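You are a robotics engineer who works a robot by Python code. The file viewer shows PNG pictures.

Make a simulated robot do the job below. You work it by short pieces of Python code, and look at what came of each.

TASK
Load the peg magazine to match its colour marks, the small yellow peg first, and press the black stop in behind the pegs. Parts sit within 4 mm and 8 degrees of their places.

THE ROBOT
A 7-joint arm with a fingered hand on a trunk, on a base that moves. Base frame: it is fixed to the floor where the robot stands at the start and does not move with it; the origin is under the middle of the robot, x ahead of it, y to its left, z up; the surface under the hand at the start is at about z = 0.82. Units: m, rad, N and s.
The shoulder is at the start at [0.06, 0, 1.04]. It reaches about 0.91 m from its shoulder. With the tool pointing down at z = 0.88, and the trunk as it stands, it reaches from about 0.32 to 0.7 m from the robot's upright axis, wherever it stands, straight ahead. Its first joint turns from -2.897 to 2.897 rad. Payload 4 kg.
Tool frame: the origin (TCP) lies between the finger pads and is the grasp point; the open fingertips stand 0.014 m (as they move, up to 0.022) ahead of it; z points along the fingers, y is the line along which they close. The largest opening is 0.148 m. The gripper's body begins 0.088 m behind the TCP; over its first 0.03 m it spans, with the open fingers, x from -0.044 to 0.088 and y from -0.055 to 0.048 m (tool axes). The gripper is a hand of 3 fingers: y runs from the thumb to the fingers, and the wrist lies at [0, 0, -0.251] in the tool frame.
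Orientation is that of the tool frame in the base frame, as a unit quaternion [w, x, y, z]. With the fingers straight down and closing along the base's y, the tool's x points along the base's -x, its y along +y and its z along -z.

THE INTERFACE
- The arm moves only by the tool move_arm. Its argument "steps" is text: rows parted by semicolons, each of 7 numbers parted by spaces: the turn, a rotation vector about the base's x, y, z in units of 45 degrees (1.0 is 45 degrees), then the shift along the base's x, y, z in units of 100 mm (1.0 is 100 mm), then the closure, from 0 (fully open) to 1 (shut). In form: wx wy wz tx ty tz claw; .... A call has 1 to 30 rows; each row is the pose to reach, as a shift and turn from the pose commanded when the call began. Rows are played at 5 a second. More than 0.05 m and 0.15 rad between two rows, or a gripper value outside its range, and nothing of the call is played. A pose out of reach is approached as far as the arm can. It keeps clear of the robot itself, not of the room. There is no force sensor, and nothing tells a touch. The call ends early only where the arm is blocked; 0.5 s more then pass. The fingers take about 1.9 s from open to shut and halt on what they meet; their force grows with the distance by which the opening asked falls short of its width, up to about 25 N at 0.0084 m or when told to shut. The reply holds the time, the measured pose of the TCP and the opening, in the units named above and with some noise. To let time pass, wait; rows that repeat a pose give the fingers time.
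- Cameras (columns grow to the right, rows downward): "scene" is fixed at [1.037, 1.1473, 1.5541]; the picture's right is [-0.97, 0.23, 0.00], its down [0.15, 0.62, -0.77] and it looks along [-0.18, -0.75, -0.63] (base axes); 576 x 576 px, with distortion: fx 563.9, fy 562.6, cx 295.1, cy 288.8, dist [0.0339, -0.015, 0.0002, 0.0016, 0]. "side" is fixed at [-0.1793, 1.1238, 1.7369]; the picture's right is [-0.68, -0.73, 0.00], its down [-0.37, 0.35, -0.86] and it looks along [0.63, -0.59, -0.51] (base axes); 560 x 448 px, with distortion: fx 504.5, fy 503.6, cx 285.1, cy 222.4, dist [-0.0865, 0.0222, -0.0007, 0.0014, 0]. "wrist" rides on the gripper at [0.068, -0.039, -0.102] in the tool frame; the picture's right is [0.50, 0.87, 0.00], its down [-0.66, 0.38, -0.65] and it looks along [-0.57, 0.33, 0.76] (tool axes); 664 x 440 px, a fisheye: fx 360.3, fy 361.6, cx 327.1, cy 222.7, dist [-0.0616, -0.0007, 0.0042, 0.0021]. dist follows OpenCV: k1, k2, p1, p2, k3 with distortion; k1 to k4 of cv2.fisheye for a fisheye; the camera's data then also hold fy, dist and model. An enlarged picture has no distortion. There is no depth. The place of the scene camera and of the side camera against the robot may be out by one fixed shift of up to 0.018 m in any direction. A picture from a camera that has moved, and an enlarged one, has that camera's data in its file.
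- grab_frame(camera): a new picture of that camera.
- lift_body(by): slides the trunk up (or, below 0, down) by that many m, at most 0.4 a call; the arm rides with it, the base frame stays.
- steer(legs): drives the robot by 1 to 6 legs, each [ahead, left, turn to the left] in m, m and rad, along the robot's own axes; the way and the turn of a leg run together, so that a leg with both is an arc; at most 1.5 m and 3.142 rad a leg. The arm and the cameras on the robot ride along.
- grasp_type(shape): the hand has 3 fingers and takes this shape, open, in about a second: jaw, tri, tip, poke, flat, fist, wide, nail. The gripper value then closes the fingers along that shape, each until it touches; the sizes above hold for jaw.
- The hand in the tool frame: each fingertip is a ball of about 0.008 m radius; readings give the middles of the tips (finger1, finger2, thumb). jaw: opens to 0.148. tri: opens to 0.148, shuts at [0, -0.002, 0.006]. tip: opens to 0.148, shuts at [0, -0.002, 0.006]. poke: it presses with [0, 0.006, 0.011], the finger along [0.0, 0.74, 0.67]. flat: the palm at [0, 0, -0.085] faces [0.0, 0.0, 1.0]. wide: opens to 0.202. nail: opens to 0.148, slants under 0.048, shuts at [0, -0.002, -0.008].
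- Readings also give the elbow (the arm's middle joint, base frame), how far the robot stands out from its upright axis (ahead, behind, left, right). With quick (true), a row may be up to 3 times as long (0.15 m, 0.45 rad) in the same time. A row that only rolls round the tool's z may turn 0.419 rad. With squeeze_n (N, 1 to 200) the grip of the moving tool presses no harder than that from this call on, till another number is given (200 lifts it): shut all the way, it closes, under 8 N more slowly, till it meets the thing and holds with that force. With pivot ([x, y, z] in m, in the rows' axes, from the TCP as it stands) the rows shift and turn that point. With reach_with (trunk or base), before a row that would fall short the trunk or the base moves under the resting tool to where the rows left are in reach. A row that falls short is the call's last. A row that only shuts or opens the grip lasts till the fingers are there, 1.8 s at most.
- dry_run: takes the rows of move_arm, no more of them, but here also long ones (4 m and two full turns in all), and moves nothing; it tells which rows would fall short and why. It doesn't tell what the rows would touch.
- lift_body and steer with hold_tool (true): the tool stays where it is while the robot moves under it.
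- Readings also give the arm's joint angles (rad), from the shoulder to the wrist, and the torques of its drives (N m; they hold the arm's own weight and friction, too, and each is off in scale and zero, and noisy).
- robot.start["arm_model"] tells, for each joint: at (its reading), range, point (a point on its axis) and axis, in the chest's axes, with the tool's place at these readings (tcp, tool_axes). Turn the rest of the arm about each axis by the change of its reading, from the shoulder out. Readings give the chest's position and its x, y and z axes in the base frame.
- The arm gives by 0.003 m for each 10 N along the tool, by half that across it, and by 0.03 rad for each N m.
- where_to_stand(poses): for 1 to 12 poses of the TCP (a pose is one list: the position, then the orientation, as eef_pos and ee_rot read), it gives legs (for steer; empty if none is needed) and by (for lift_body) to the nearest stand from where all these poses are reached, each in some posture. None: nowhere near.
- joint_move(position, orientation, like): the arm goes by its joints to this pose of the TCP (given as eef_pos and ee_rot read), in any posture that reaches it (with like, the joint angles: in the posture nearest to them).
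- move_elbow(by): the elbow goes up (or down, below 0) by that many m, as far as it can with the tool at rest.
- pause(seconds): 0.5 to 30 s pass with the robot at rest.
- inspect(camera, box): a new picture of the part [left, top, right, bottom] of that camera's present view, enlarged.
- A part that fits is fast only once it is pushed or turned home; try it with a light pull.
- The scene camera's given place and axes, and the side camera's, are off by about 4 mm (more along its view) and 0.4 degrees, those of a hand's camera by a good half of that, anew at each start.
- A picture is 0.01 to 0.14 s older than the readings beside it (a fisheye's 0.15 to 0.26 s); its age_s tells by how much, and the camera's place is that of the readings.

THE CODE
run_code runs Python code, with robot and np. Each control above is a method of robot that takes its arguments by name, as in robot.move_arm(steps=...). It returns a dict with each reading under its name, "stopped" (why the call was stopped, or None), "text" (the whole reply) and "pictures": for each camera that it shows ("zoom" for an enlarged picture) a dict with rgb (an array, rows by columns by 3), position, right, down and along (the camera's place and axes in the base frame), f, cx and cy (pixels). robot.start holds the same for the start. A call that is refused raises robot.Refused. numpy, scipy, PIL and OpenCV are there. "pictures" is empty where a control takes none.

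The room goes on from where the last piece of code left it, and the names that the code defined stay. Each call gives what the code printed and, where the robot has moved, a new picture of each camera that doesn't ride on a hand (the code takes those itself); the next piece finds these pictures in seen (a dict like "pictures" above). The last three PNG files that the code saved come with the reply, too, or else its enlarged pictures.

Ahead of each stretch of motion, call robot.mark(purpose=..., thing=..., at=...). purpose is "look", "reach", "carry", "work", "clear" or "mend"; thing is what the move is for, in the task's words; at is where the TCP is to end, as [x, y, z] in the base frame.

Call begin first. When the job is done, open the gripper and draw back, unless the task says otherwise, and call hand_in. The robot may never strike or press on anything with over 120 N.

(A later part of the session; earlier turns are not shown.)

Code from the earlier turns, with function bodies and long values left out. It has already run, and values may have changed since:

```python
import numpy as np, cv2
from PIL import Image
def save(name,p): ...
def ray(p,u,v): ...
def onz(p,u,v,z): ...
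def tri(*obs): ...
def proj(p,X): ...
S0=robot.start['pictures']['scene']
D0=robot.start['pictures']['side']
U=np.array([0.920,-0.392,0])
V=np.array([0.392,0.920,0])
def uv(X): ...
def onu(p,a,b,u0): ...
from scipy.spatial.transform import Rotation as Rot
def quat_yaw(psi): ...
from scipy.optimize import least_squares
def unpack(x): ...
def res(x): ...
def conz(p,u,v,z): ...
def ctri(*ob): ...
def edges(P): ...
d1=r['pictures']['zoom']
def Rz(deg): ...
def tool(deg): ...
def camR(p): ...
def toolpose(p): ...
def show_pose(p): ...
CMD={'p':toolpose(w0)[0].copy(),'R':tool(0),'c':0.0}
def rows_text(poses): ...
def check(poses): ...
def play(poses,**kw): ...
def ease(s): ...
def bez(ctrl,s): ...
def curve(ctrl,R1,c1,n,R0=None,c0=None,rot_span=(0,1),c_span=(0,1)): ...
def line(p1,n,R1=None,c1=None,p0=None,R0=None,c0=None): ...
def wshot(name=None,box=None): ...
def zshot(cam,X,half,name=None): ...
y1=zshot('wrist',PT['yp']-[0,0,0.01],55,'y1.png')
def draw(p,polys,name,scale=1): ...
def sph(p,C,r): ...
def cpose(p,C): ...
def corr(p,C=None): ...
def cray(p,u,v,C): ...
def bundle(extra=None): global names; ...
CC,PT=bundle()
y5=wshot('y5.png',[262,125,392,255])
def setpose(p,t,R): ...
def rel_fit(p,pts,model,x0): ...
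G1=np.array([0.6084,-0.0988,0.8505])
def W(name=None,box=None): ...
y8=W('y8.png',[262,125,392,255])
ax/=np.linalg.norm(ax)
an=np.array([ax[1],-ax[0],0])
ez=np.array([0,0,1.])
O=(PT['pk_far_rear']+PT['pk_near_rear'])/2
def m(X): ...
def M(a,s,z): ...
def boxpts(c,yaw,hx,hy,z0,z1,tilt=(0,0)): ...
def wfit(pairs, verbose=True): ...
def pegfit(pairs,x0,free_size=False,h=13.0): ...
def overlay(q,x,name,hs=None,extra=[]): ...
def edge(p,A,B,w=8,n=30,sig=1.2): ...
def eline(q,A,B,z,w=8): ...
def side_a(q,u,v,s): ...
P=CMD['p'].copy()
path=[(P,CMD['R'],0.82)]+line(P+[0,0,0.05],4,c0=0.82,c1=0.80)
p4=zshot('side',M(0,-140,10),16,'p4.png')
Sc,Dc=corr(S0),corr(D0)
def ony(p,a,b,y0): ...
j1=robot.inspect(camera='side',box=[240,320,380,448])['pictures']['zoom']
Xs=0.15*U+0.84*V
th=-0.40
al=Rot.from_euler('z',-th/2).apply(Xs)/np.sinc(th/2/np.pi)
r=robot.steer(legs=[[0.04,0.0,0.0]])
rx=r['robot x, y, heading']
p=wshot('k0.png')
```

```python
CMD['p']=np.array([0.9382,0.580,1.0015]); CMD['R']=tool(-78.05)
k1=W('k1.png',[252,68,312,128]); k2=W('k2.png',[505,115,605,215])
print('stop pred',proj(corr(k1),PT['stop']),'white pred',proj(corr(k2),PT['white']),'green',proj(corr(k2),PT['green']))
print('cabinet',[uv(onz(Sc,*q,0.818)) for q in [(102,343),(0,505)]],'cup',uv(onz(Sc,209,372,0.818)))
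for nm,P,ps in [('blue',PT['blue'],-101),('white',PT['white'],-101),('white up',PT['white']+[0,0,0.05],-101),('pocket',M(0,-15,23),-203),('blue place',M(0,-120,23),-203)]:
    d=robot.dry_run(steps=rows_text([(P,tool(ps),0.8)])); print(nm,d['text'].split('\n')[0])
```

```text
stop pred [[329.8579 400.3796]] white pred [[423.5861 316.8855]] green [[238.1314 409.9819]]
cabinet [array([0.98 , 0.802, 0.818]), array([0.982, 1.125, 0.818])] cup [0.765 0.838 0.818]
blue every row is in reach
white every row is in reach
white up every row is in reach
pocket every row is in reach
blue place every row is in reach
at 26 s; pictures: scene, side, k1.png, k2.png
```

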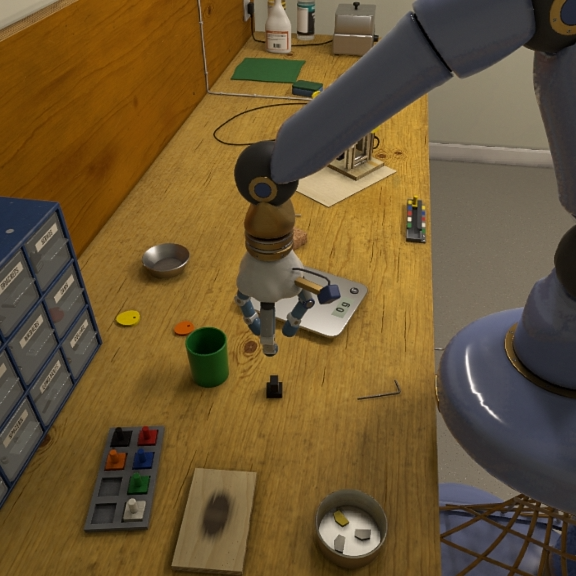

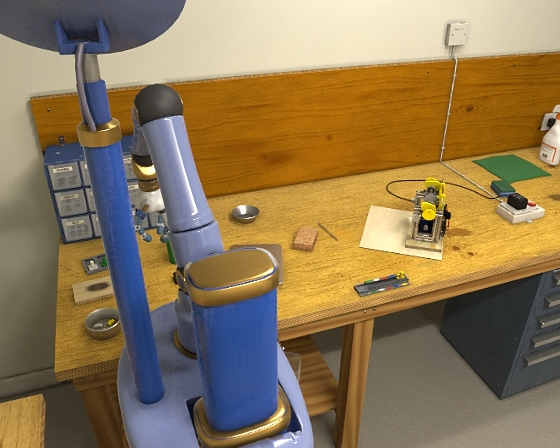

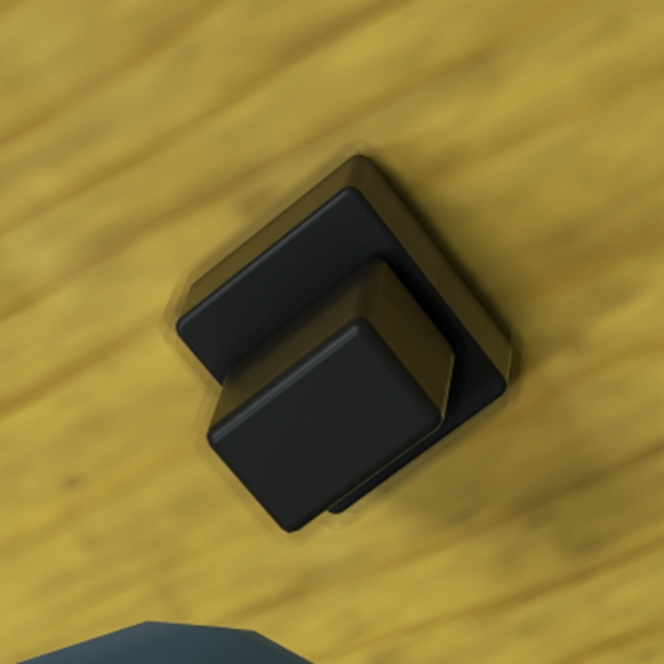

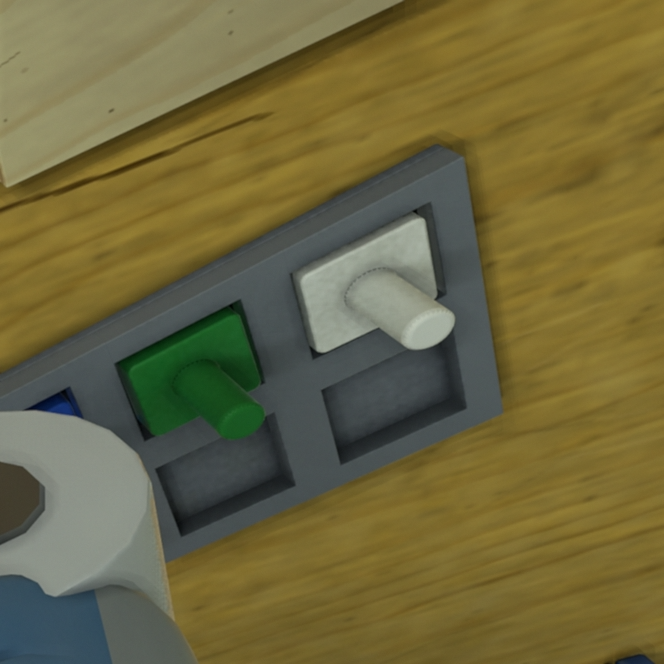

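```python
ZT=0.8515
Xy=onz(corr(y1),316,340,ZT); print(Xy, 'tool offset',tool(-92).inv().apply(Xy-[0.6086,-0.0987,0.8505]))
HB=np.array([PT['blue'][0],PT['blue'][1],0.885])
path=curve([CMD['p'],[1.06,0.62,1.0],HB+[0,0,0.06],HB],tool(-101),0.83,12,rot_span=(0,0.8),c_span=(0,0.5)); print(check(path))
r=play(path)
g0=W('g0.png'); g1=W('g1.png',[262,80,392,210]); g2=zshot('scene',PT['blue']+[0,0,0.02],48,'g2.png')
```

```text
[ 0.6082 -0.0986  0.8515] tool offset [ 0.0001 -0.0004 -0.001 ]
[np.float64(0.02965454683711466), 0.05599818171465236]
{'stopped': None, 'time_s': 29.1, 'eef_pos': [1.1482, 0.6313, 0.8849], 'ee_rot': [-0.001, 0.771, 0.636, -0.003], 'grip_width': 0.0255, 'joint angles': [-0.358, 1.087, -0.175, 1.009, 0.176, 1.063, 0.012], 'joint torques': [0.35, -19.44, -0.99, -6.13, 0.05, 0.0, -0.04], 'fingertips': [[0.0185, 0.01, 0.0059], [-0.0176, 0.0105, 0.0053], [-0.0004, -0.0206, 0.0067]]}
at 29 s; pictures: scene, side, g0.png, g1.png, g2.png
```

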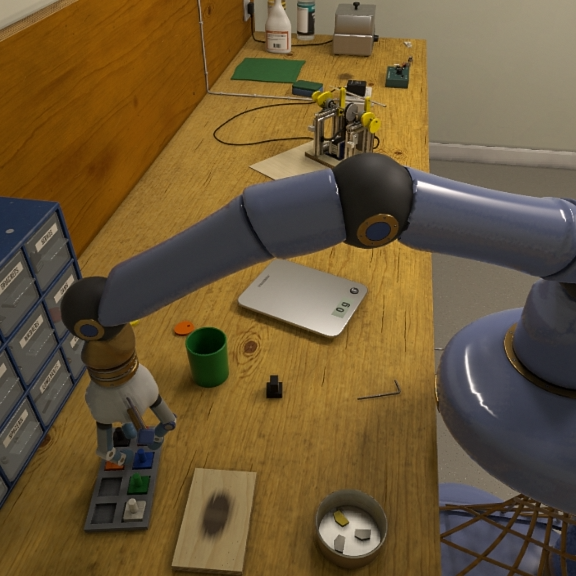

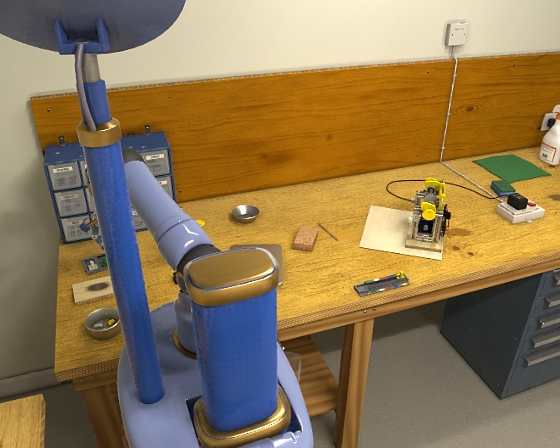

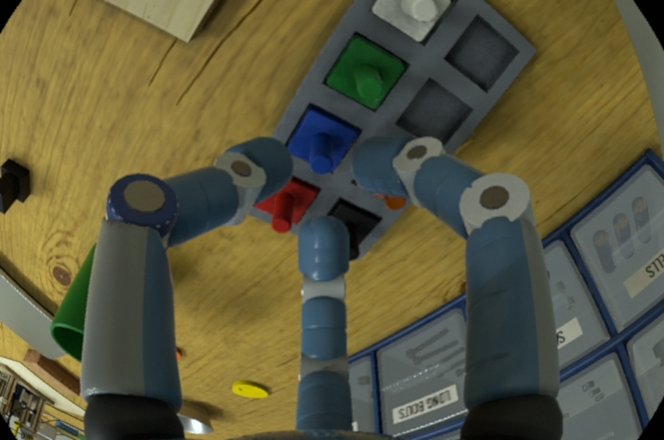

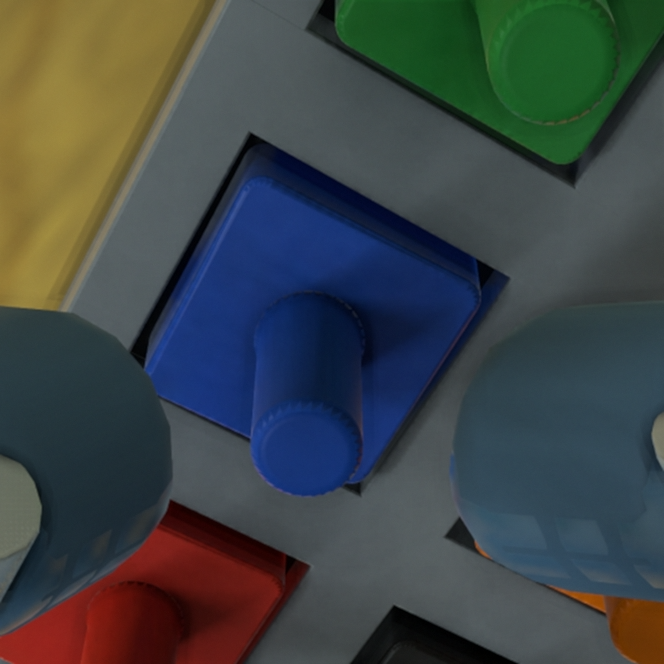

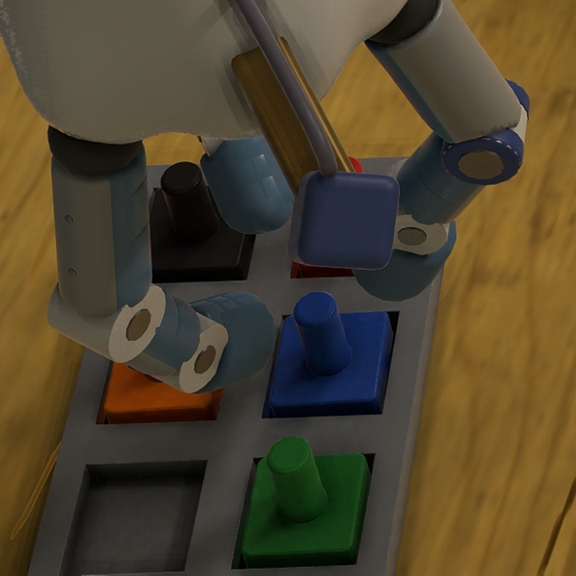

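```python
def bline(q,A,B,z,w=6):
    a,b,sd=edge(q,A,B,w); Pa,Pb=onz(q,*a,z),onz(q,*b,z); ang=np.degrees(np.arctan2(*(Pb-Pa)[1::-1]))%90
    print(sd,Pa,Pb,round(ang,2)); return Pa,Pb,ang
q=corr(g1)
for z in (0.8495,0.8515,0.8535):
    b,g=onz(q,306,449,z),onz(q,555,60,z); print(z,b,np.linalg.norm(b-g),np.linalg.norm(PT['blue']-PT['green']))
e1=bline(q,(160,398),(240,434),0.8315); e2=bline(q,(372,463),(470,320),0.8315); e3=bline(q,(278,184),(465,278),0.8315,4); e4=bline(q,(238,200),(162,355),0.8315,4)
print('tray pocket',edges([onz(q,*p,0.8295) for p in [(250,131),(510,277),(360,494)]]), np.linalg.norm(onz(q,510,277,0.8295)-onz(q,310,566,0.8295)),np.linalg.norm(onz(q,510,277,0.8295)-onz(q,575,186,0.8295)))
print(edges([conz(d1,*p,0.827) for p in [(128,381),(373,373)]]))
qq=corr(y1)
f1=bline(qq,(205,373),(250,370),0.8315);f2=bline(qq,(462,110),(465,330),0.8315); f3=bline(qq,(160,125),(185,345),0.8315)
```

```text
0.8495 [1.1482 0.6242 0.8495] 0.04042003420925573 0.03953696953038689
0.8515 [1.1479 0.6254 0.8515] 0.03982132198001737 0.03953696953038689
0.8535 [1.1475 0.6265 0.8535] 0.03922260975077908 0.03953696953038689
0.06 [1.1356 0.615  0.8315] [1.1445 0.6134 0.8315] 80.04
0.16 [1.1588 0.6144 0.8315] [1.1623 0.633  0.8315] 79.44
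1.26 [1.14   0.6399 0.8315] [1.1601 0.6368 0.8315] 81.12
0.19 [1.1374 0.6373 0.8315] [1.1345 0.6195 0.8315] 80.7
tray pocket [(np.float64(29.0), np.float64(-11.1)), (np.float64(28.9), np.float64(-101.0)), (np.float64(41.0), np.float64(124.0))] 0.0397917314193673 0.010751430025955985
[(np.float64(29.3), np.float64(168.9)), (np.float64(29.3), np.float64(-11.1))]
0.15 [ 0.6054 -0.1151  0.8315] [ 0.6089 -0.1129  0.8315] 32.17
0.22 [ 0.6137 -0.0835  0.8315] [ 0.6242 -0.1003  0.8315] 31.92
0.08 [ 0.592  -0.0965  0.8315] [ 0.6026 -0.1135  0.8315] 32.16
at 29 s; pictures: none, as the robot has not moved
```

```python
GB=np.array([1.1480,0.6256,0.8510])
r=play(curve([CMD['p'],GB+[0,0,0.02],GB],CMD['R'],0.84,4))
g3=W('g3.png',[262,125,392,255])
```

```text
{'stopped': None, 'time_s': 30.3, 'eef_pos': [1.1483, 0.6262, 0.8491], 'ee_rot': [-0.001, 0.771, 0.636, -0.003], 'grip_width': 0.024, 'joint angles': [-0.346, 1.154, -0.166, 0.99, 0.178, 1.018, 0.005], 'joint torques': [0.05, -20.99, -1.16, -5.59, 0.07, 0.0, -0.03], 'fingertips': [[0.0185, 0.01, 0.0059], [-0.0166, 0.01, 0.0062], [-0.0003, -0.02, 0.0062]]}
at 30 s; pictures: scene, side, g3.png
```

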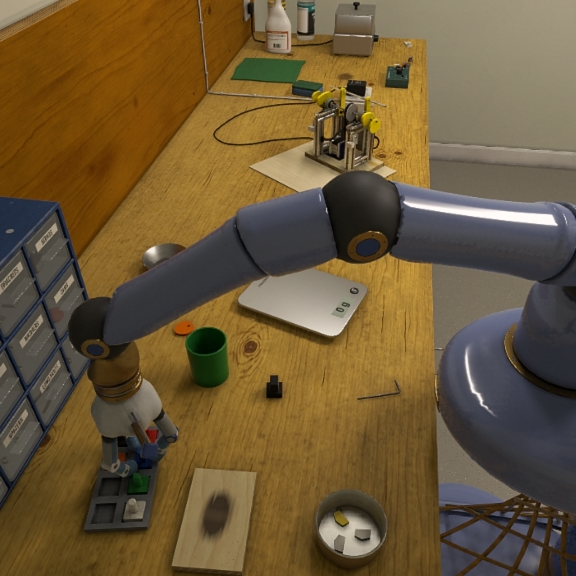

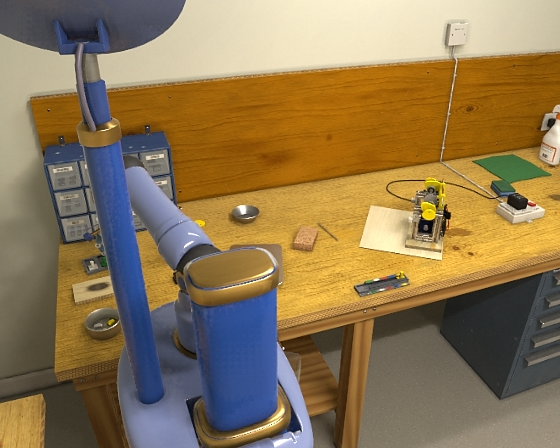

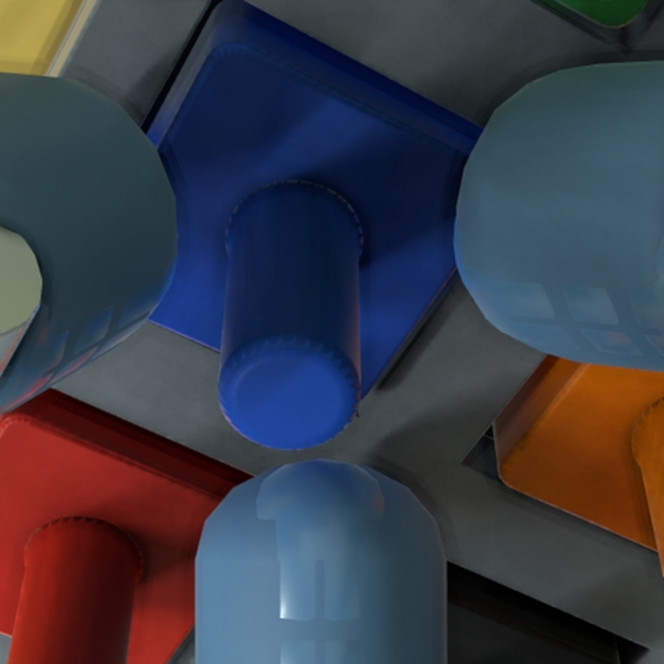

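```python
def shiftfit(q,pairs):
    def rs(x):
        qq=dict(q); qq['position']=q['position']+x
        return np.concatenate([proj(qq,X)[0]-[u,v] for X,u,v in pairs])
    s=least_squares(rs,np.zeros(3),x_scale=0.001); print('hand is off the command by',s.x,'res',s.fun.round(1)); return s.x
zt=0.852
pairs=[(onz(q,*a,z),*b) for a,b,z in [((444,537),(463,461),0.8295),((575,186),(625,55),0.8295),((306,449),(289,393),zt),((170,500),(47,388),0.8295)]]
dx=shiftfit(corr(g3),pairs)
Xb=onz(q,306,449,zt); rel=CMD['R'].inv().apply(Xb-(CMD['p']+dx)); print('blue top in tool',rel)
setpose(y8,G1,tool(-92)); 
for z in (0.8505,0.8515,0.8525): print('yellow held, in tool',tool(-92).inv().apply(onz(corr(y8),311,424,z)-G1))
```

```text
hand is off the command by [ 0.004  -0.0036 -0.0037] res [-14.4   2.7  -2.3 -25.3 -26.1  -3.5  49.6  31.6]
blue top in tool [ 0.0028 -0.0049 -0.0047]
yellow held, in tool [-0.0013  0.0011  0.    ]
yellow held, in tool [-0.0006  0.0008 -0.001 ]
yellow held, in tool [ 0.      0.0004 -0.002 ]
at 30 s; pictures: none, as the robot has not moved
```

```python
pairs=[(onz(q,*a,z),*b) for a,b,z in [((444,537),(463,461),0.8295),((575,186),(625,55),0.8295),((306,449),(289,393),zt),((135,582),(85,517),0.832),((310,292),(295,181),0.832),((566,165),(612,25),0.8315)]]
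dx=shiftfit(corr(g3),pairs)
rel=CMD['R'].inv().apply(Xb-(CMD['p']+dx)); print('blue top in tool',rel)
```

```text
hand is off the command by [0.001  0.0004 0.0025] res [-3.3  0.5  0.6 -2.2 -0.5 -1.6 -0.9 -1.5 -0.1  0.2  3.4  4.3]
blue top in tool [-0.0006 -0.0011  0.0015]
at 30 s; pictures: none, as the robot has not moved
```

```python
q3_=corr(g3); print(np.linalg.norm(PT['blue']-PT['red']),np.linalg.norm(PT['blue']-PT['orange']))
for z in (0.829,0.831,0.833):
    print(z,'feet',np.linalg.norm(onz(q3_,295,181,z)-onz(q3_,85,517,z)),'at hover',np.linalg.norm(onz(q,310,292,z)-onz(q,135,582,z)))
def diam(q,u1,u2,v,z): return 1000*np.linalg.norm(onz(q,u1,v,z)-onz(q,u2,v,z))
def wid(p,xl,xr,v):
    a,b,_=edge(p,(xl,v-8),(xl,v+8),7,n=9); c,d,_=edge(p,(xr,v-8),(xr,v+8),7,n=9); return (a[0]+b[0])/2,(c[0]+d[0])/2
for nm,p,xl,xr,v,z in [('y1',y1,254,380,340,0.8505),('y5',y5,260,399,404,0.8505),('y8',y8,239,383,424,0.8505),('g1',g1,250,362,447,0.851),('g3',g3,218,360,391,0.851)]:
    l,rr_=wid(p,xl,xr,v); print(nm,l,rr_,diam(corr(p),l,rr_,v,z))
```

```text
0.04008951420435104 0.040409511174126236
0.829 feet 0.039942732697314694 at hover 0.04041662740042661
0.831 feet 0.03928536492418343 at hover 0.03989687709269112
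0.833 feet 0.03862799715105221 at hover 0.03937712678495561
y1 254.27056719780705 374.4804511696808 9.561322568346828
y5 259.4918157582091 397.44864957983964 9.915388851511794
y8 238.17677774484372 382.3022657327408 10.298919870349957
g1 250.0499425036016 362.0072407257884 10.165881438879584
g3 217.56941373041724 362.8693631364987 10.22486869261939
at 30 s; pictures: none, as the robot has not moved
```

```python
GB2=GB+np.array([-0.0018,0.0008,-0.0016])
r=play([(GB2,CMD['R'],0.86),(GB2,CMD['R'],1.0)],squeeze_n=18)
g4=W('g4.png',[262,125,392,255])
```

```text
{'stopped': None, 'time_s': 32.0, 'eef_pos': [1.1484, 0.627, 0.8489], 'ee_rot': [-0.001, 0.771, 0.636, -0.003], 'grip_width': 0.0049, 'joint angles': [-0.346, 1.15, -0.166, 1.002, 0.178, 1.007, 0.003], 'joint torques': [0.22, -20.5, -1.15, -5.8, 0.03, 0.1, -0.02], 'fingertips': [[0.0099, 0.0058, 0.0051], [-0.0102, 0.0059, 0.006], [0.0002, -0.0082, 0.0046]]}
at 32 s; pictures: scene, side, g4.png
```

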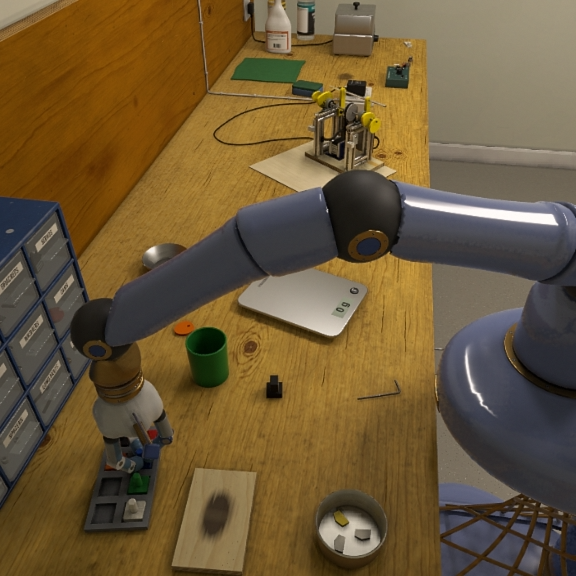

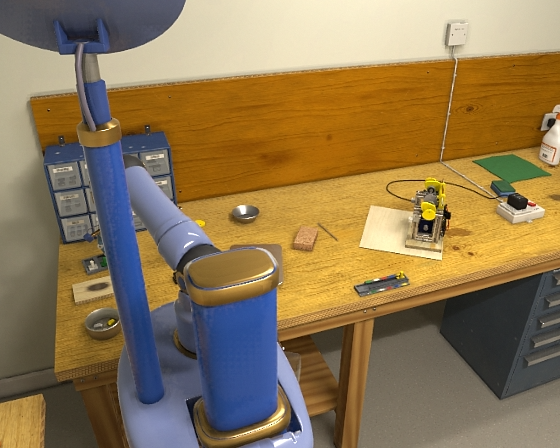

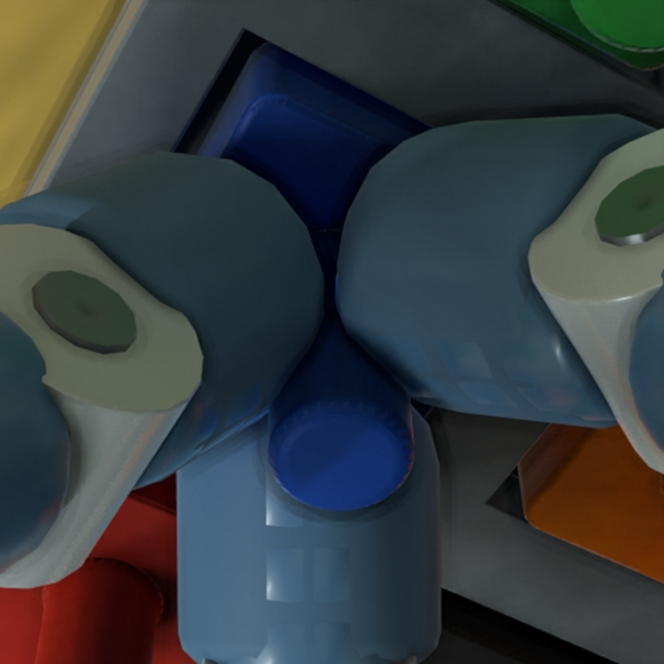

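```python
def UV(u,v,z): return u*U+v*V+np.array([0,0,z])
def poly(pts,R1,c1,n,rot_span=(0,1),c_span=(0,1),R0=None,c0=None,rv=None,ramp=(0.22,0.25),v0=0.06):
    pts=np.array(pts); L=np.r_[0,np.cumsum(np.linalg.norm(np.diff(pts,axis=0),axis=1))]+np.arange(len(pts))*1e-10
    R0=CMD['R'] if R0 is None else R0; c0=CMD['c'] if c0 is None else c0
    w=(R1*R0.inv()).as_rotvec() if rv is None else rv
    tt=np.linspace(0,1,1001); sp=v0+(1-v0)*np.sin(np.pi/2*np.clip(np.minimum(tt/ramp[0],(1-tt)/ramp[1]),0,1))**2; S=np.r_[0,np.cumsum(sp[1:])]; S/=S[-1]
    out=[]
    for i in range(1,n+1):
        t=i/n; s=np.interp(t,tt,S)*L[-1]; p=np.array([np.interp(s,L,pts[:,k]) for k in range(3)])
        tr=ease(np.clip((t-rot_span[0])/(rot_span[1]-rot_span[0]),0,1)); tc=np.clip((t-c_span[0])/(c_span[1]-c_span[0]),0,1)
        out.append((p,Rot.from_rotvec(w*tr)*R0,c0+(c1-c0)*tc))
    return out
def arc(P0,P1,up0,up1,mid=None,h0=0.07,h1=0.06):
    A=np.array(P0)+[0,0,up0]; B=np.array(P1)+[0,0,up1]
    ctrl=[A,A+[0,0,h0]]+([] if mid is None else [mid])+[B+[0,0,h1],B]
    return [np.array(P0)]+[bez(ctrl,s) for s in np.linspace(0,1,300)]+[np.array(P1)]
HP2=np.array([0.5252,0.164,0.874])
path=poly(arc(CMD['p'],HP2,0.03,0.005,mid=UV(0.58,0.88,0.91)),tool(-203.8),1.0,26,rot_span=(0.18,0.92)); print(check(path))
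for p_,_,_ in path: print(uv(p_),round(float(np.hypot(*(uv(p_)[:2]-[0.765,0.838]))),3))
print(robot.dry_run(steps=rows_text(path))['text'])
```

```text
[np.float64(0.041564637736807304), 0.1257618120156534]
[0.809 1.026 0.853] 0.193
[0.809 1.026 0.862] 0.193
[0.809 1.026 0.88 ] 0.193
[0.796 1.015 0.902] 0.18
[0.77  0.991 0.913] 0.153
[0.742 0.962 0.918] 0.126
[0.715 0.93  0.921] 0.105
[0.689 0.897 0.922] 0.096
[0.665 0.863 0.923] 0.103
[0.642 0.829 0.924] 0.123
[0.62  0.794 0.923] 0.152
[0.599 0.758 0.923] 0.184
[0.578 0.722 0.923] 0.22
[0.559 0.685 0.922] 0.257
[0.54  0.648 0.921] 0.294
[0.522 0.611 0.92 ] 0.333
[0.504 0.573 0.918] 0.372
[0.487 0.535 0.916] 0.411
[0.471 0.497 0.914] 0.45
[0.456 0.459 0.91 ] 0.489
[0.442 0.422 0.906] 0.527
[0.431 0.392 0.9  ] 0.557
[0.423 0.37  0.893] 0.58
[0.419 0.358 0.884] 0.592
[0.419 0.357 0.877] 0.593
[0.419 0.357 0.874] 0.593
every row is in reach
fingertips at the last pose, as now bent (base frame): [[0.533, 0.155, 0.869], [0.515, 0.163, 0.868], [0.529, 0.171, 0.869]]
at 32 s; pictures: scene, side
```

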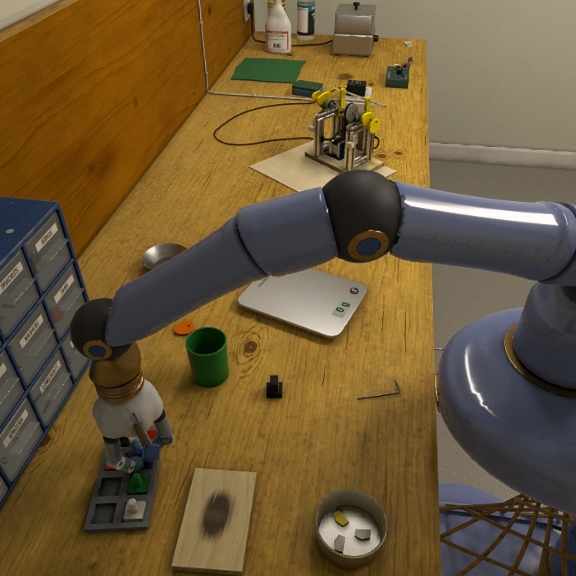

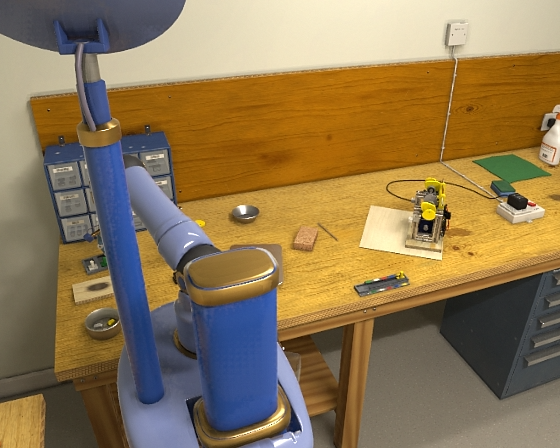

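```python
MID=UV(0.53,0.91,0.93)
path=poly(arc(CMD['p'],HP2,0.03,0.005,mid=MID),tool(-203.8),1.0,26,rot_span=(0.18,0.92)); print(check(path),min(float(np.hypot(*(uv(p_)[:2]-[0.765,0.838]))) for p_,_,_ in path))
robot.mark(purpose='carry',thing='blue peg',at=[0.5252,0.164,0.851])
r=play(path)
p0=W('p0.png'); p5=W('p5.png',[255,70,405,220]); p3=zshot('scene',M(0,-8,14),18,'p3.png'); p4=zshot('side',M(0,-12,16),16,'p4.png')
```

```text
[np.float64(0.04212650128931969), 0.1257618120156534] 0.11385077953180647
{'stopped': None, 'time_s': 37.6, 'eef_pos': [0.5264, 0.1645, 0.8739], 'ee_rot': [-0.002, 0.978, -0.206, -0.001], 'grip_width': 0.0055, 'joint angles': [0.834, 0.937, -0.592, 1.541, 0.632, 0.864, -0.04], 'joint torques': [0.0, -17.65, -3.69, -4.31, 0.09, 0.0, -0.06], 'fingertips': [[0.0102, 0.0062, 0.0043], [-0.0082, 0.0053, 0.0048], [0.0008, -0.0066, 0.0036]]}
at 38 s; pictures: scene, side, p5.png, p3.png, p4.png
```

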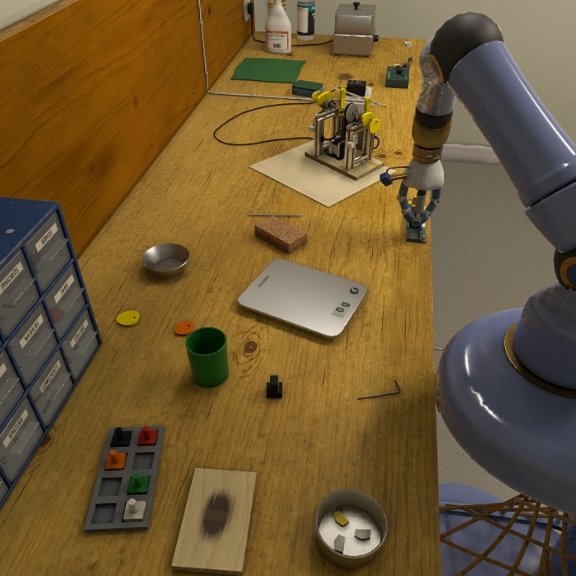

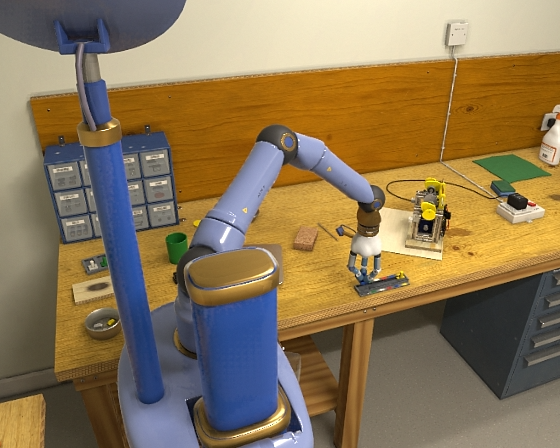

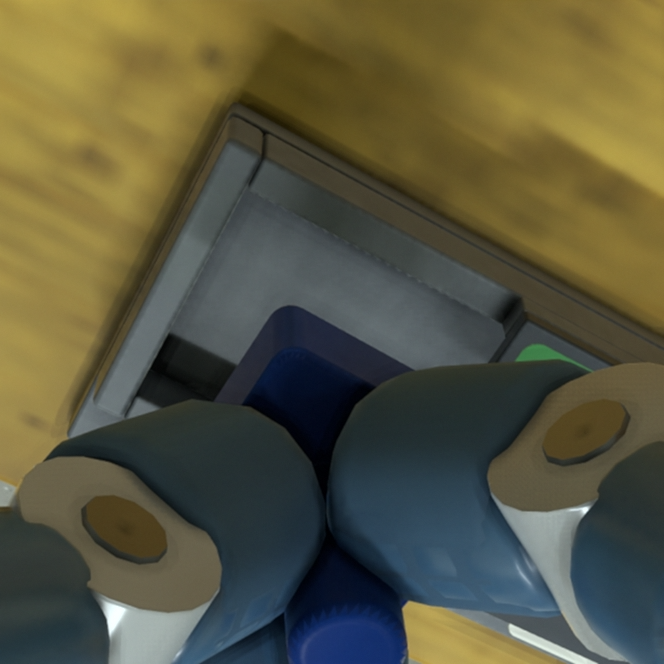

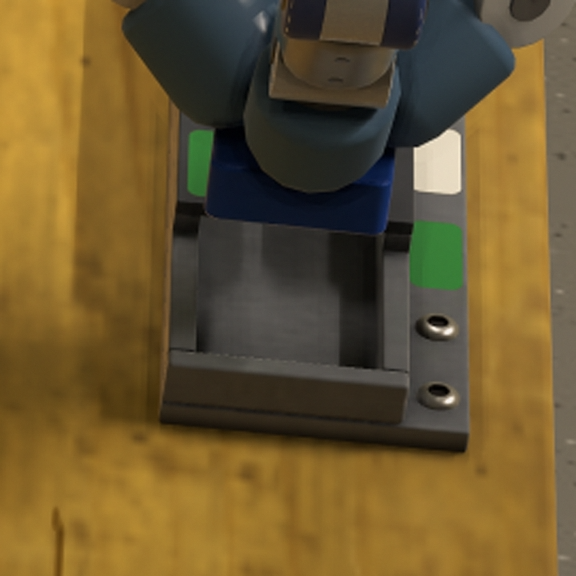

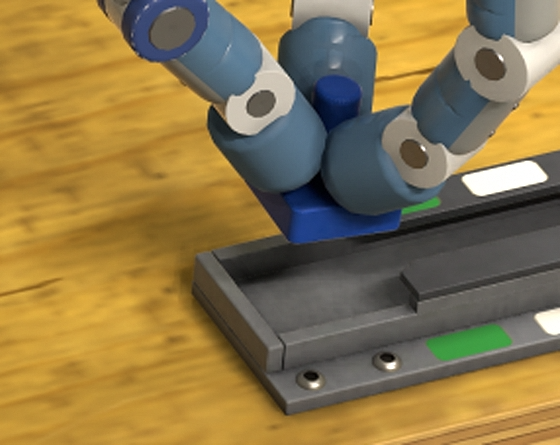

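```python
def rbox(ha,hs,z0,z1,rc,rb):
    P=[]
    for sa in(-1,1):
        for ss in(-1,1):
            for t in np.linspace(0,np.pi/2,5):
                for ph in np.linspace(0,np.pi/2,4):
                    rr=rc-rb+rb*np.cos(ph); a=sa*(ha-rc+rr*np.cos(t)); s=ss*(hs-rc+rr*np.sin(t))
                    P+=[(a,s,z0+rb-rb*np.sin(ph)),(a,s,z1-rb+rb*np.sin(ph))]
    return np.array(P)
def rcyl(r,z0,z1,rb):
    P=[]
    for t in np.linspace(0,2*np.pi,36,endpoint=False):
        P.append((r*np.cos(t),r*np.sin(t),z0))
        for ph in np.linspace(0,np.pi/2,4): rr=r-rb+rb*np.cos(ph); P.append((rr*np.cos(t),rr*np.sin(t),z1-rb+rb*np.sin(ph)))
    return np.array(P)
PEG={'b':rbox(12.95,12.95,0,10,2.0,0.9),'s':rcyl(5.2,10,30,0.9)}
BM=np.stack([an,ax,ez],1)
def place(P,x): return O+(np.array(x[:3])+(Rot.from_rotvec(np.radians([x[4],x[5],0]))*Rz(x[3])).apply(P))@BM.T/1000
def hull(q,P): return cv2.convexHull(proj(q,P).astype(np.float32))[:,0].astype(float)
def sdist(H,pts):
    A=H;B=np.roll(H,-1,0);d=B-A; L=np.linalg.norm(d,axis=1); k=L>1e-3; A,d,L=A[k],d[k],L[k]; n=np.stack([d[:,1],-d[:,0]],1)/L[:,None]
    if ((H.mean(0)-A)*n).sum(1).mean()>0: n=-n
    return np.array([((p-A)*n).sum(1).max() for p in pts])
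def silfit(items,x0,model=None,tiltsig=8):
    model=model or PEG
    def rs(x):
        out=[x[4:6]/tiltsig]
        for q,part,pts in items:
            P=place(model[part],x); rng=(P[0]-q['position'])@q['along']; out.append(sdist(hull(q,P),np.array(pts,float))*rng/q['f']*1000/0.15)
        return np.concatenate(out)
    s=least_squares(rs,np.array(x0,float),diff_step=None,x_scale=1,jac=lambda x:np.stack([(rs(x+d)-rs(x-d))/0.1 for d in np.eye(6)*0.05],1))
    sd=np.sqrt(np.diag(np.linalg.inv(s.jac.T@s.jac)))
    print('a,s,z,yaw,tilt_a,tilt_s',s.x.round(2),'sd',sd.round(2),'res mm',(s.fun[2:]*0.15).round(2)); return s.x
def E(p,A,B,w=5):
    a,b,sd=edge(p,A,B,w,n=15)
    if sd>0.7: print('rough edge',A,B,sd)
    return [a,b]
def over(q,x,name,model=None):
    model=model or PEG
    im=np.ascontiguousarray(np.asarray(q['rgb']).astype(np.uint8).copy())
    for k in model: cv2.polylines(im,[np.round(hull(q,place(model[k],x))*16).astype(np.int32)],True,(255,0,255),1,cv2.LINE_AA,4)
    for P,col in [([M(a,s,0) for a,s in [(-13.6,0),(13.6,0),(13.6,-31),(-13.6,-31)]],(0,255,0))]:
        cv2.polylines(im,[np.round(proj(q,np.array(P))*16).astype(np.int32)],True,col,1,cv2.LINE_AA,4)
    Image.fromarray(im).save(name)
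q3,q4=corr(p3),corr(p4)
it=[(q3,'b',E(p3,(222,219),(372,234))),(q3,'b',E(p3,(208,200),(214,145))),(q3,'b',E(p3,(389,222),(393,185))),
    (q4,'b',E(p4,(304,242),(390,230))),(q4,'b',E(p4,(264,205),(285,235))),(q4,'b',E(p4,(401,214),(401,225),3)),(q4,'s',[(315,90),(338,76),(361,90)])]
x=silfit(it,[0,-15,15,0,0,0])
over(q3,x,'p3.png');over(q4,x,'p4.png')
p6=W('p6.png',[262,125,392,255])
```

```text
rough edge (222, 219) (372, 234) 0.94
a,s,z,yaw,tilt_a,tilt_s [  1.5  -15.97  19.79  -3.32   3.46  -0.11] sd [0.09 0.12 0.12 0.44 0.42 0.49] res mm [-0.12 -0.12 -0.11  0.04  0.18 -0.32 -0.14 -0.    0.04 -0.17 -0.15  0.09 -0.32 -0.27 -0.42]
at 38 s; pictures: p3.png, p4.png, p6.png
```

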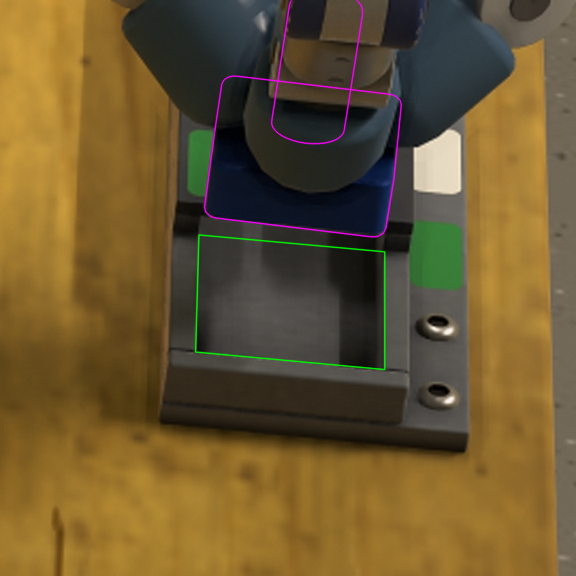

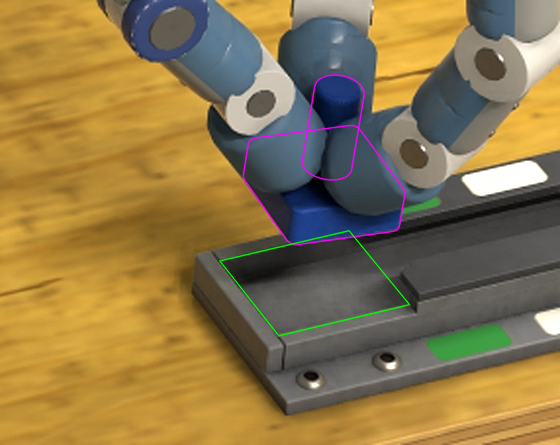

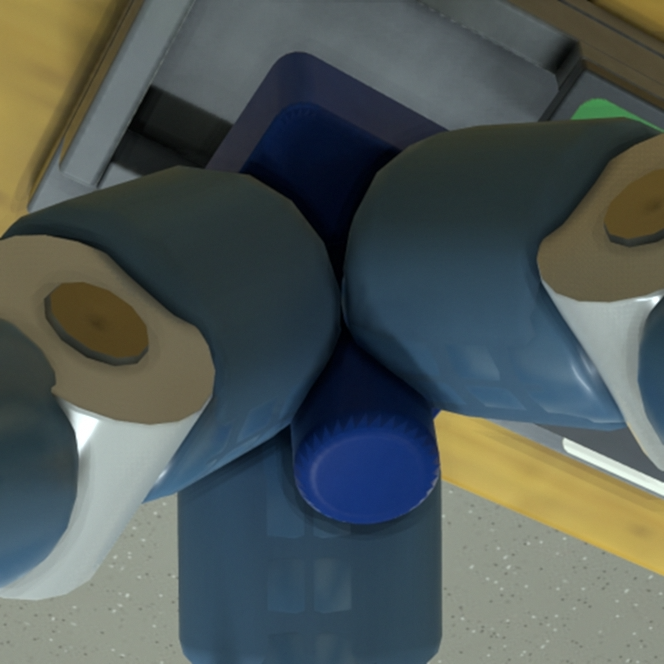

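```python
save('p0.png',p0)
wf=wfit([(p5,(13.6,0,0),250,186),(p5,(-13.6,0,0),124,418),(p5,(17.1,3.6,0),228,138),(p5,(17.1,-31,5.6),527,320),(p5,(17.1,3.6,-10.2),236,101),(p5,(13.6,-31,0),506,326)])
q5,q6=wf(p5),wf(p6)
itw=[(q6,'b',E(p6,(318,57),(435,124))),(q6,'b',E(p6,(278,66),(212,160))),(q6,'s',[(294,462),(360,524),(440,468),(320,512),(410,508)])]
it[0]=(q3,'b',[(222,218.5),(372,233.5)])
silfit(itw,x,tiltsig=5)
x=silfit(it+itw,x)
over(q6,x,'p6.png');over(q5,x,'p5.png')
```

```text
wfit [-0.0032  0.0038 -0.0062 -0.0101 -0.0154 -0.0023] 72.48424721274857
a,s,z,yaw,tilt_a,tilt_s [ -2.   -17.26  13.64  -3.91   4.12  -1.17] sd [0.45 0.24 1.48 0.83 1.19 1.64] res mm [-0.    0.01 -0.    0.01 -0.06  0.1   0.02  0.02 -0.13]
a,s,z,yaw,tilt_a,tilt_s [  0.95 -15.94  19.94  -4.21   2.32   1.33] sd [0.1  0.08 0.07 0.49 0.24 0.32] res mm [-0.21 -0.39  0.23  0.37 -0.17 -0.51 -0.19  0.07 -0.03 -0.24 -0.26 -0.07 -0.91 -0.28  0.1  -0.87 -0.61 -0.21 -0.14 -0.06 -0.56 -0.77 -0.35 -0.94]
at 38 s; pictures: p0.png, p6.png, p5.png
```

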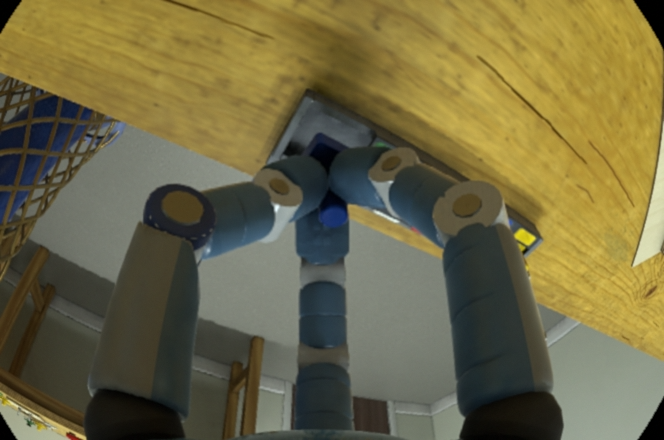

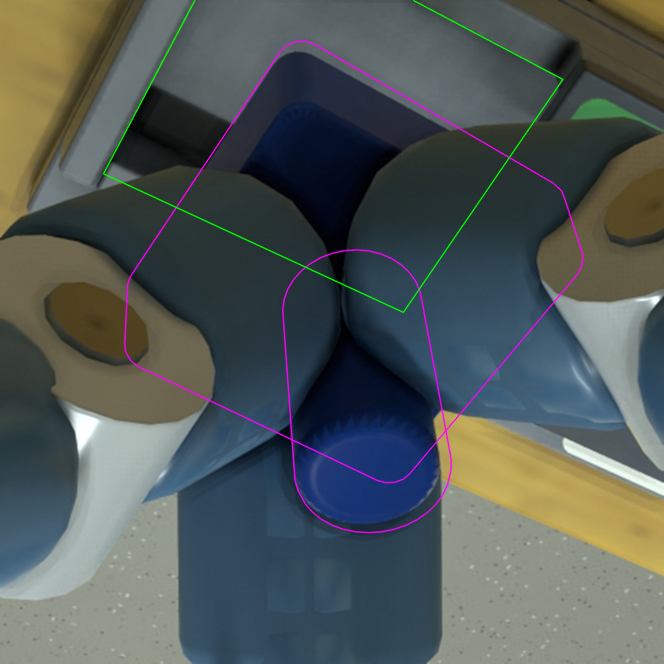

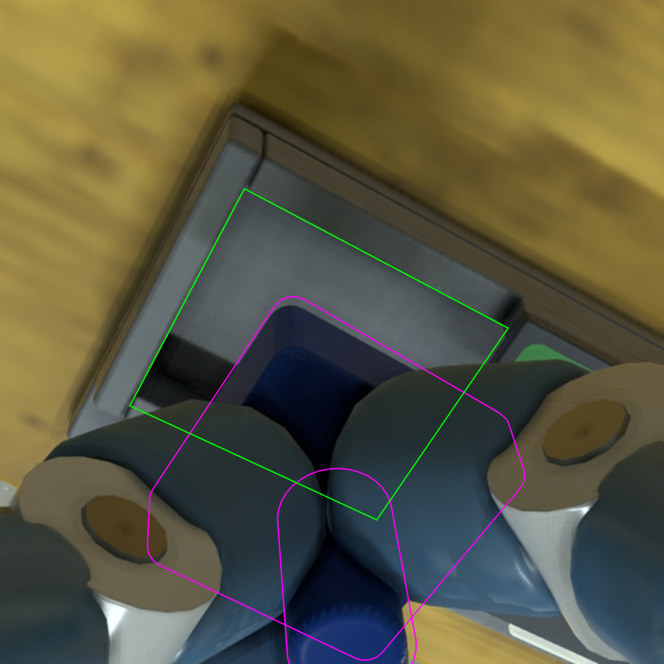

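```python
def fix(x,target,frac=1.0,lever=0.028):
    Rl=Rot.from_rotvec(np.radians([x[4],x[5],0]))*Rz(x[3]); Rb=Rot.from_rotvec(BM@Rl.as_rotvec()*frac); Rc=Rb.inv()
    arm=Rb.apply([0,0,lever])
    d=BM@(np.array(target,float)-np.array(x[:3]))/1000
    return CMD['p']-arm+d+Rc.apply(arm), Rc*CMD['R']
T,RT=fix([1.4,-16.0,19.8,-3.5,3.6,-0.2],[0,-15.3,3.0]); print(T-CMD['p'])
r=play(line(T,4,R1=RT))
def look(z=3):
    global p3,p4,p6,q3,q4
    p6=W('p6.png',[262,105,392,235]); p3=zshot('scene',M(0,-5,8),16,'p3.png'); p4=zshot('side',M(0,-12,10),16,'p4.png'); q3,q4=corr(p3),corr(p4)
look()
```

```text
[-0.0002  0.0028 -0.0167]
{'stopped': None, 'time_s': 38.9, 'eef_pos': [0.525, 0.1658, 0.8577], 'ee_rot': [0.03, 0.984, -0.175, -0.01], 'grip_width': 0.0053, 'joint angles': [0.827, 0.93, -0.562, 1.616, 0.648, 0.728, -0.119], 'joint torques': [0.73, -16.36, -3.42, -4.53, 0.12, 0.01, 0.03], 'fingertips': [[0.0102, 0.0062, 0.0043], [-0.0082, 0.0053, 0.0048], [-0.0006, -0.0068, 0.0051]]}
at 39 s; pictures: scene, side, p6.png, p3.png, p4.png
```

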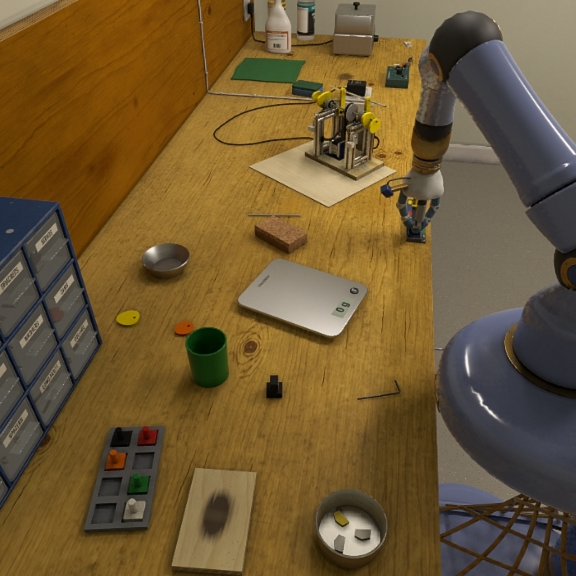

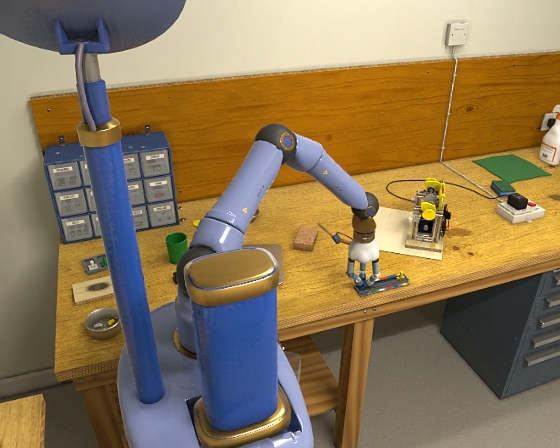

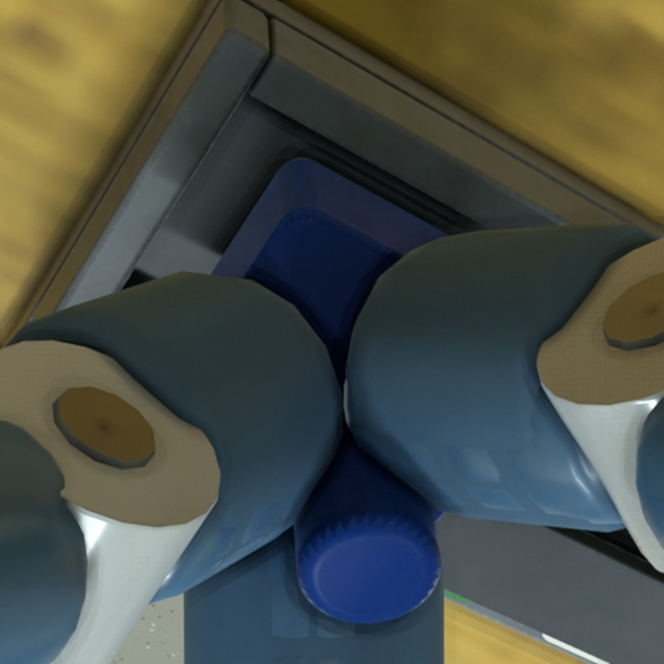

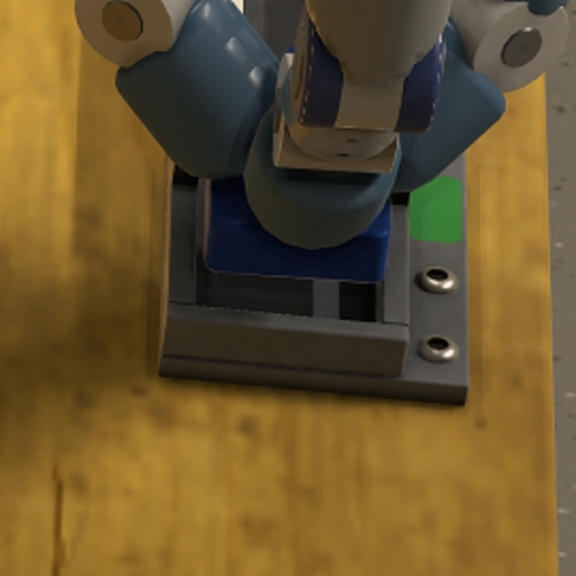

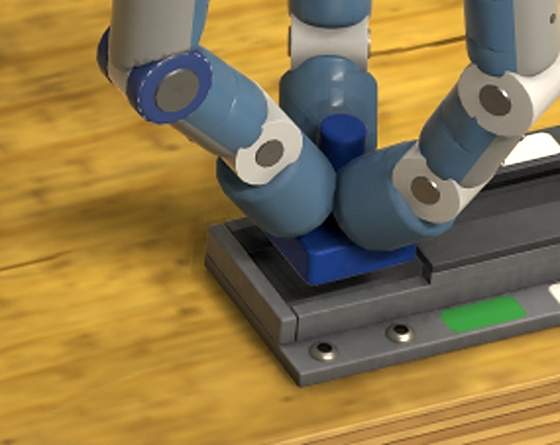

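```python
it=[(q3,'b',E(p3,(222,273),(368,282),4)),(q3,'b',E(p3,(204,255),(210,195),4)),(q3,'b',E(p3,(385,272),(389,235),4)),
    (q4,'b',E(p4,(320,283),(408,261),4)),(q4,'b',E(p4,(278,245),(304,277),4)),(q4,'b',E(p4,(416,247),(416,256),3)),(q4,'s',[(320,128),(343,114),(366,128)])]
x=silfit(it,[0,-15,3,0,0,0])
wf=wfit([(p6,(13.6,0,0),249,93),(p6,(17.1,3.6,0),227,27),(p6,(17.1,0,0),271,51)])
q6=wf(p6)
print('far wall');eline(q6,(265,103),(470,216),0,4);print('rear wall');eline(q6,(240,106),(135,262),0,4)
print('peg far');eline(q6,(322,163),(435,227),x[2],4);print('peg rear');eline(q6,(278,172),(218,262),x[2],4)
over(q3,x,'p3.png');over(q4,x,'p4.png');over(q6,x,'p6.png')
```

```text
rough edge (222, 273) (368, 282) 1.34
a,s,z,yaw,tilt_a,tilt_s [ -0.41 -17.02   3.6   -1.21  -1.3    1.13] sd [0.1  0.12 0.13 0.46 0.39 0.53] res mm [ 0.09 -0.05 -0.3  -0.26 -0.27 -0.26  0.01 -0.44  0.19  0.01 -0.15  0.14 -0.49 -0.17 -0.24]
wfit [-0.0007  0.0006 -0.0049  0.0003 -0.001  -0.0015] 3.0200326275039777
far wall
[265.  103.1] [469.2 217.4] 0.09 -> [13.44 -1.67] [ 13.44 -20.61] ang 0.0
rear wall
[237.4 104.3] [132.5 260.3] 0.27 -> [12.29  0.05] [-3.55  0.46] ang -1.48
peg far
[321.2 164.4] [435. 227.] 0.05 -> [12.85 -6.83] [ 12.87 -17.24] ang 0.11
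peg rear
[276.7 171.2] [217.7 261.8] 0.08 -> [10.66 -4.25] [ 1.66 -4.35] ang 0.64
at 39 s; pictures: p3.png, p4.png, p6.png
```

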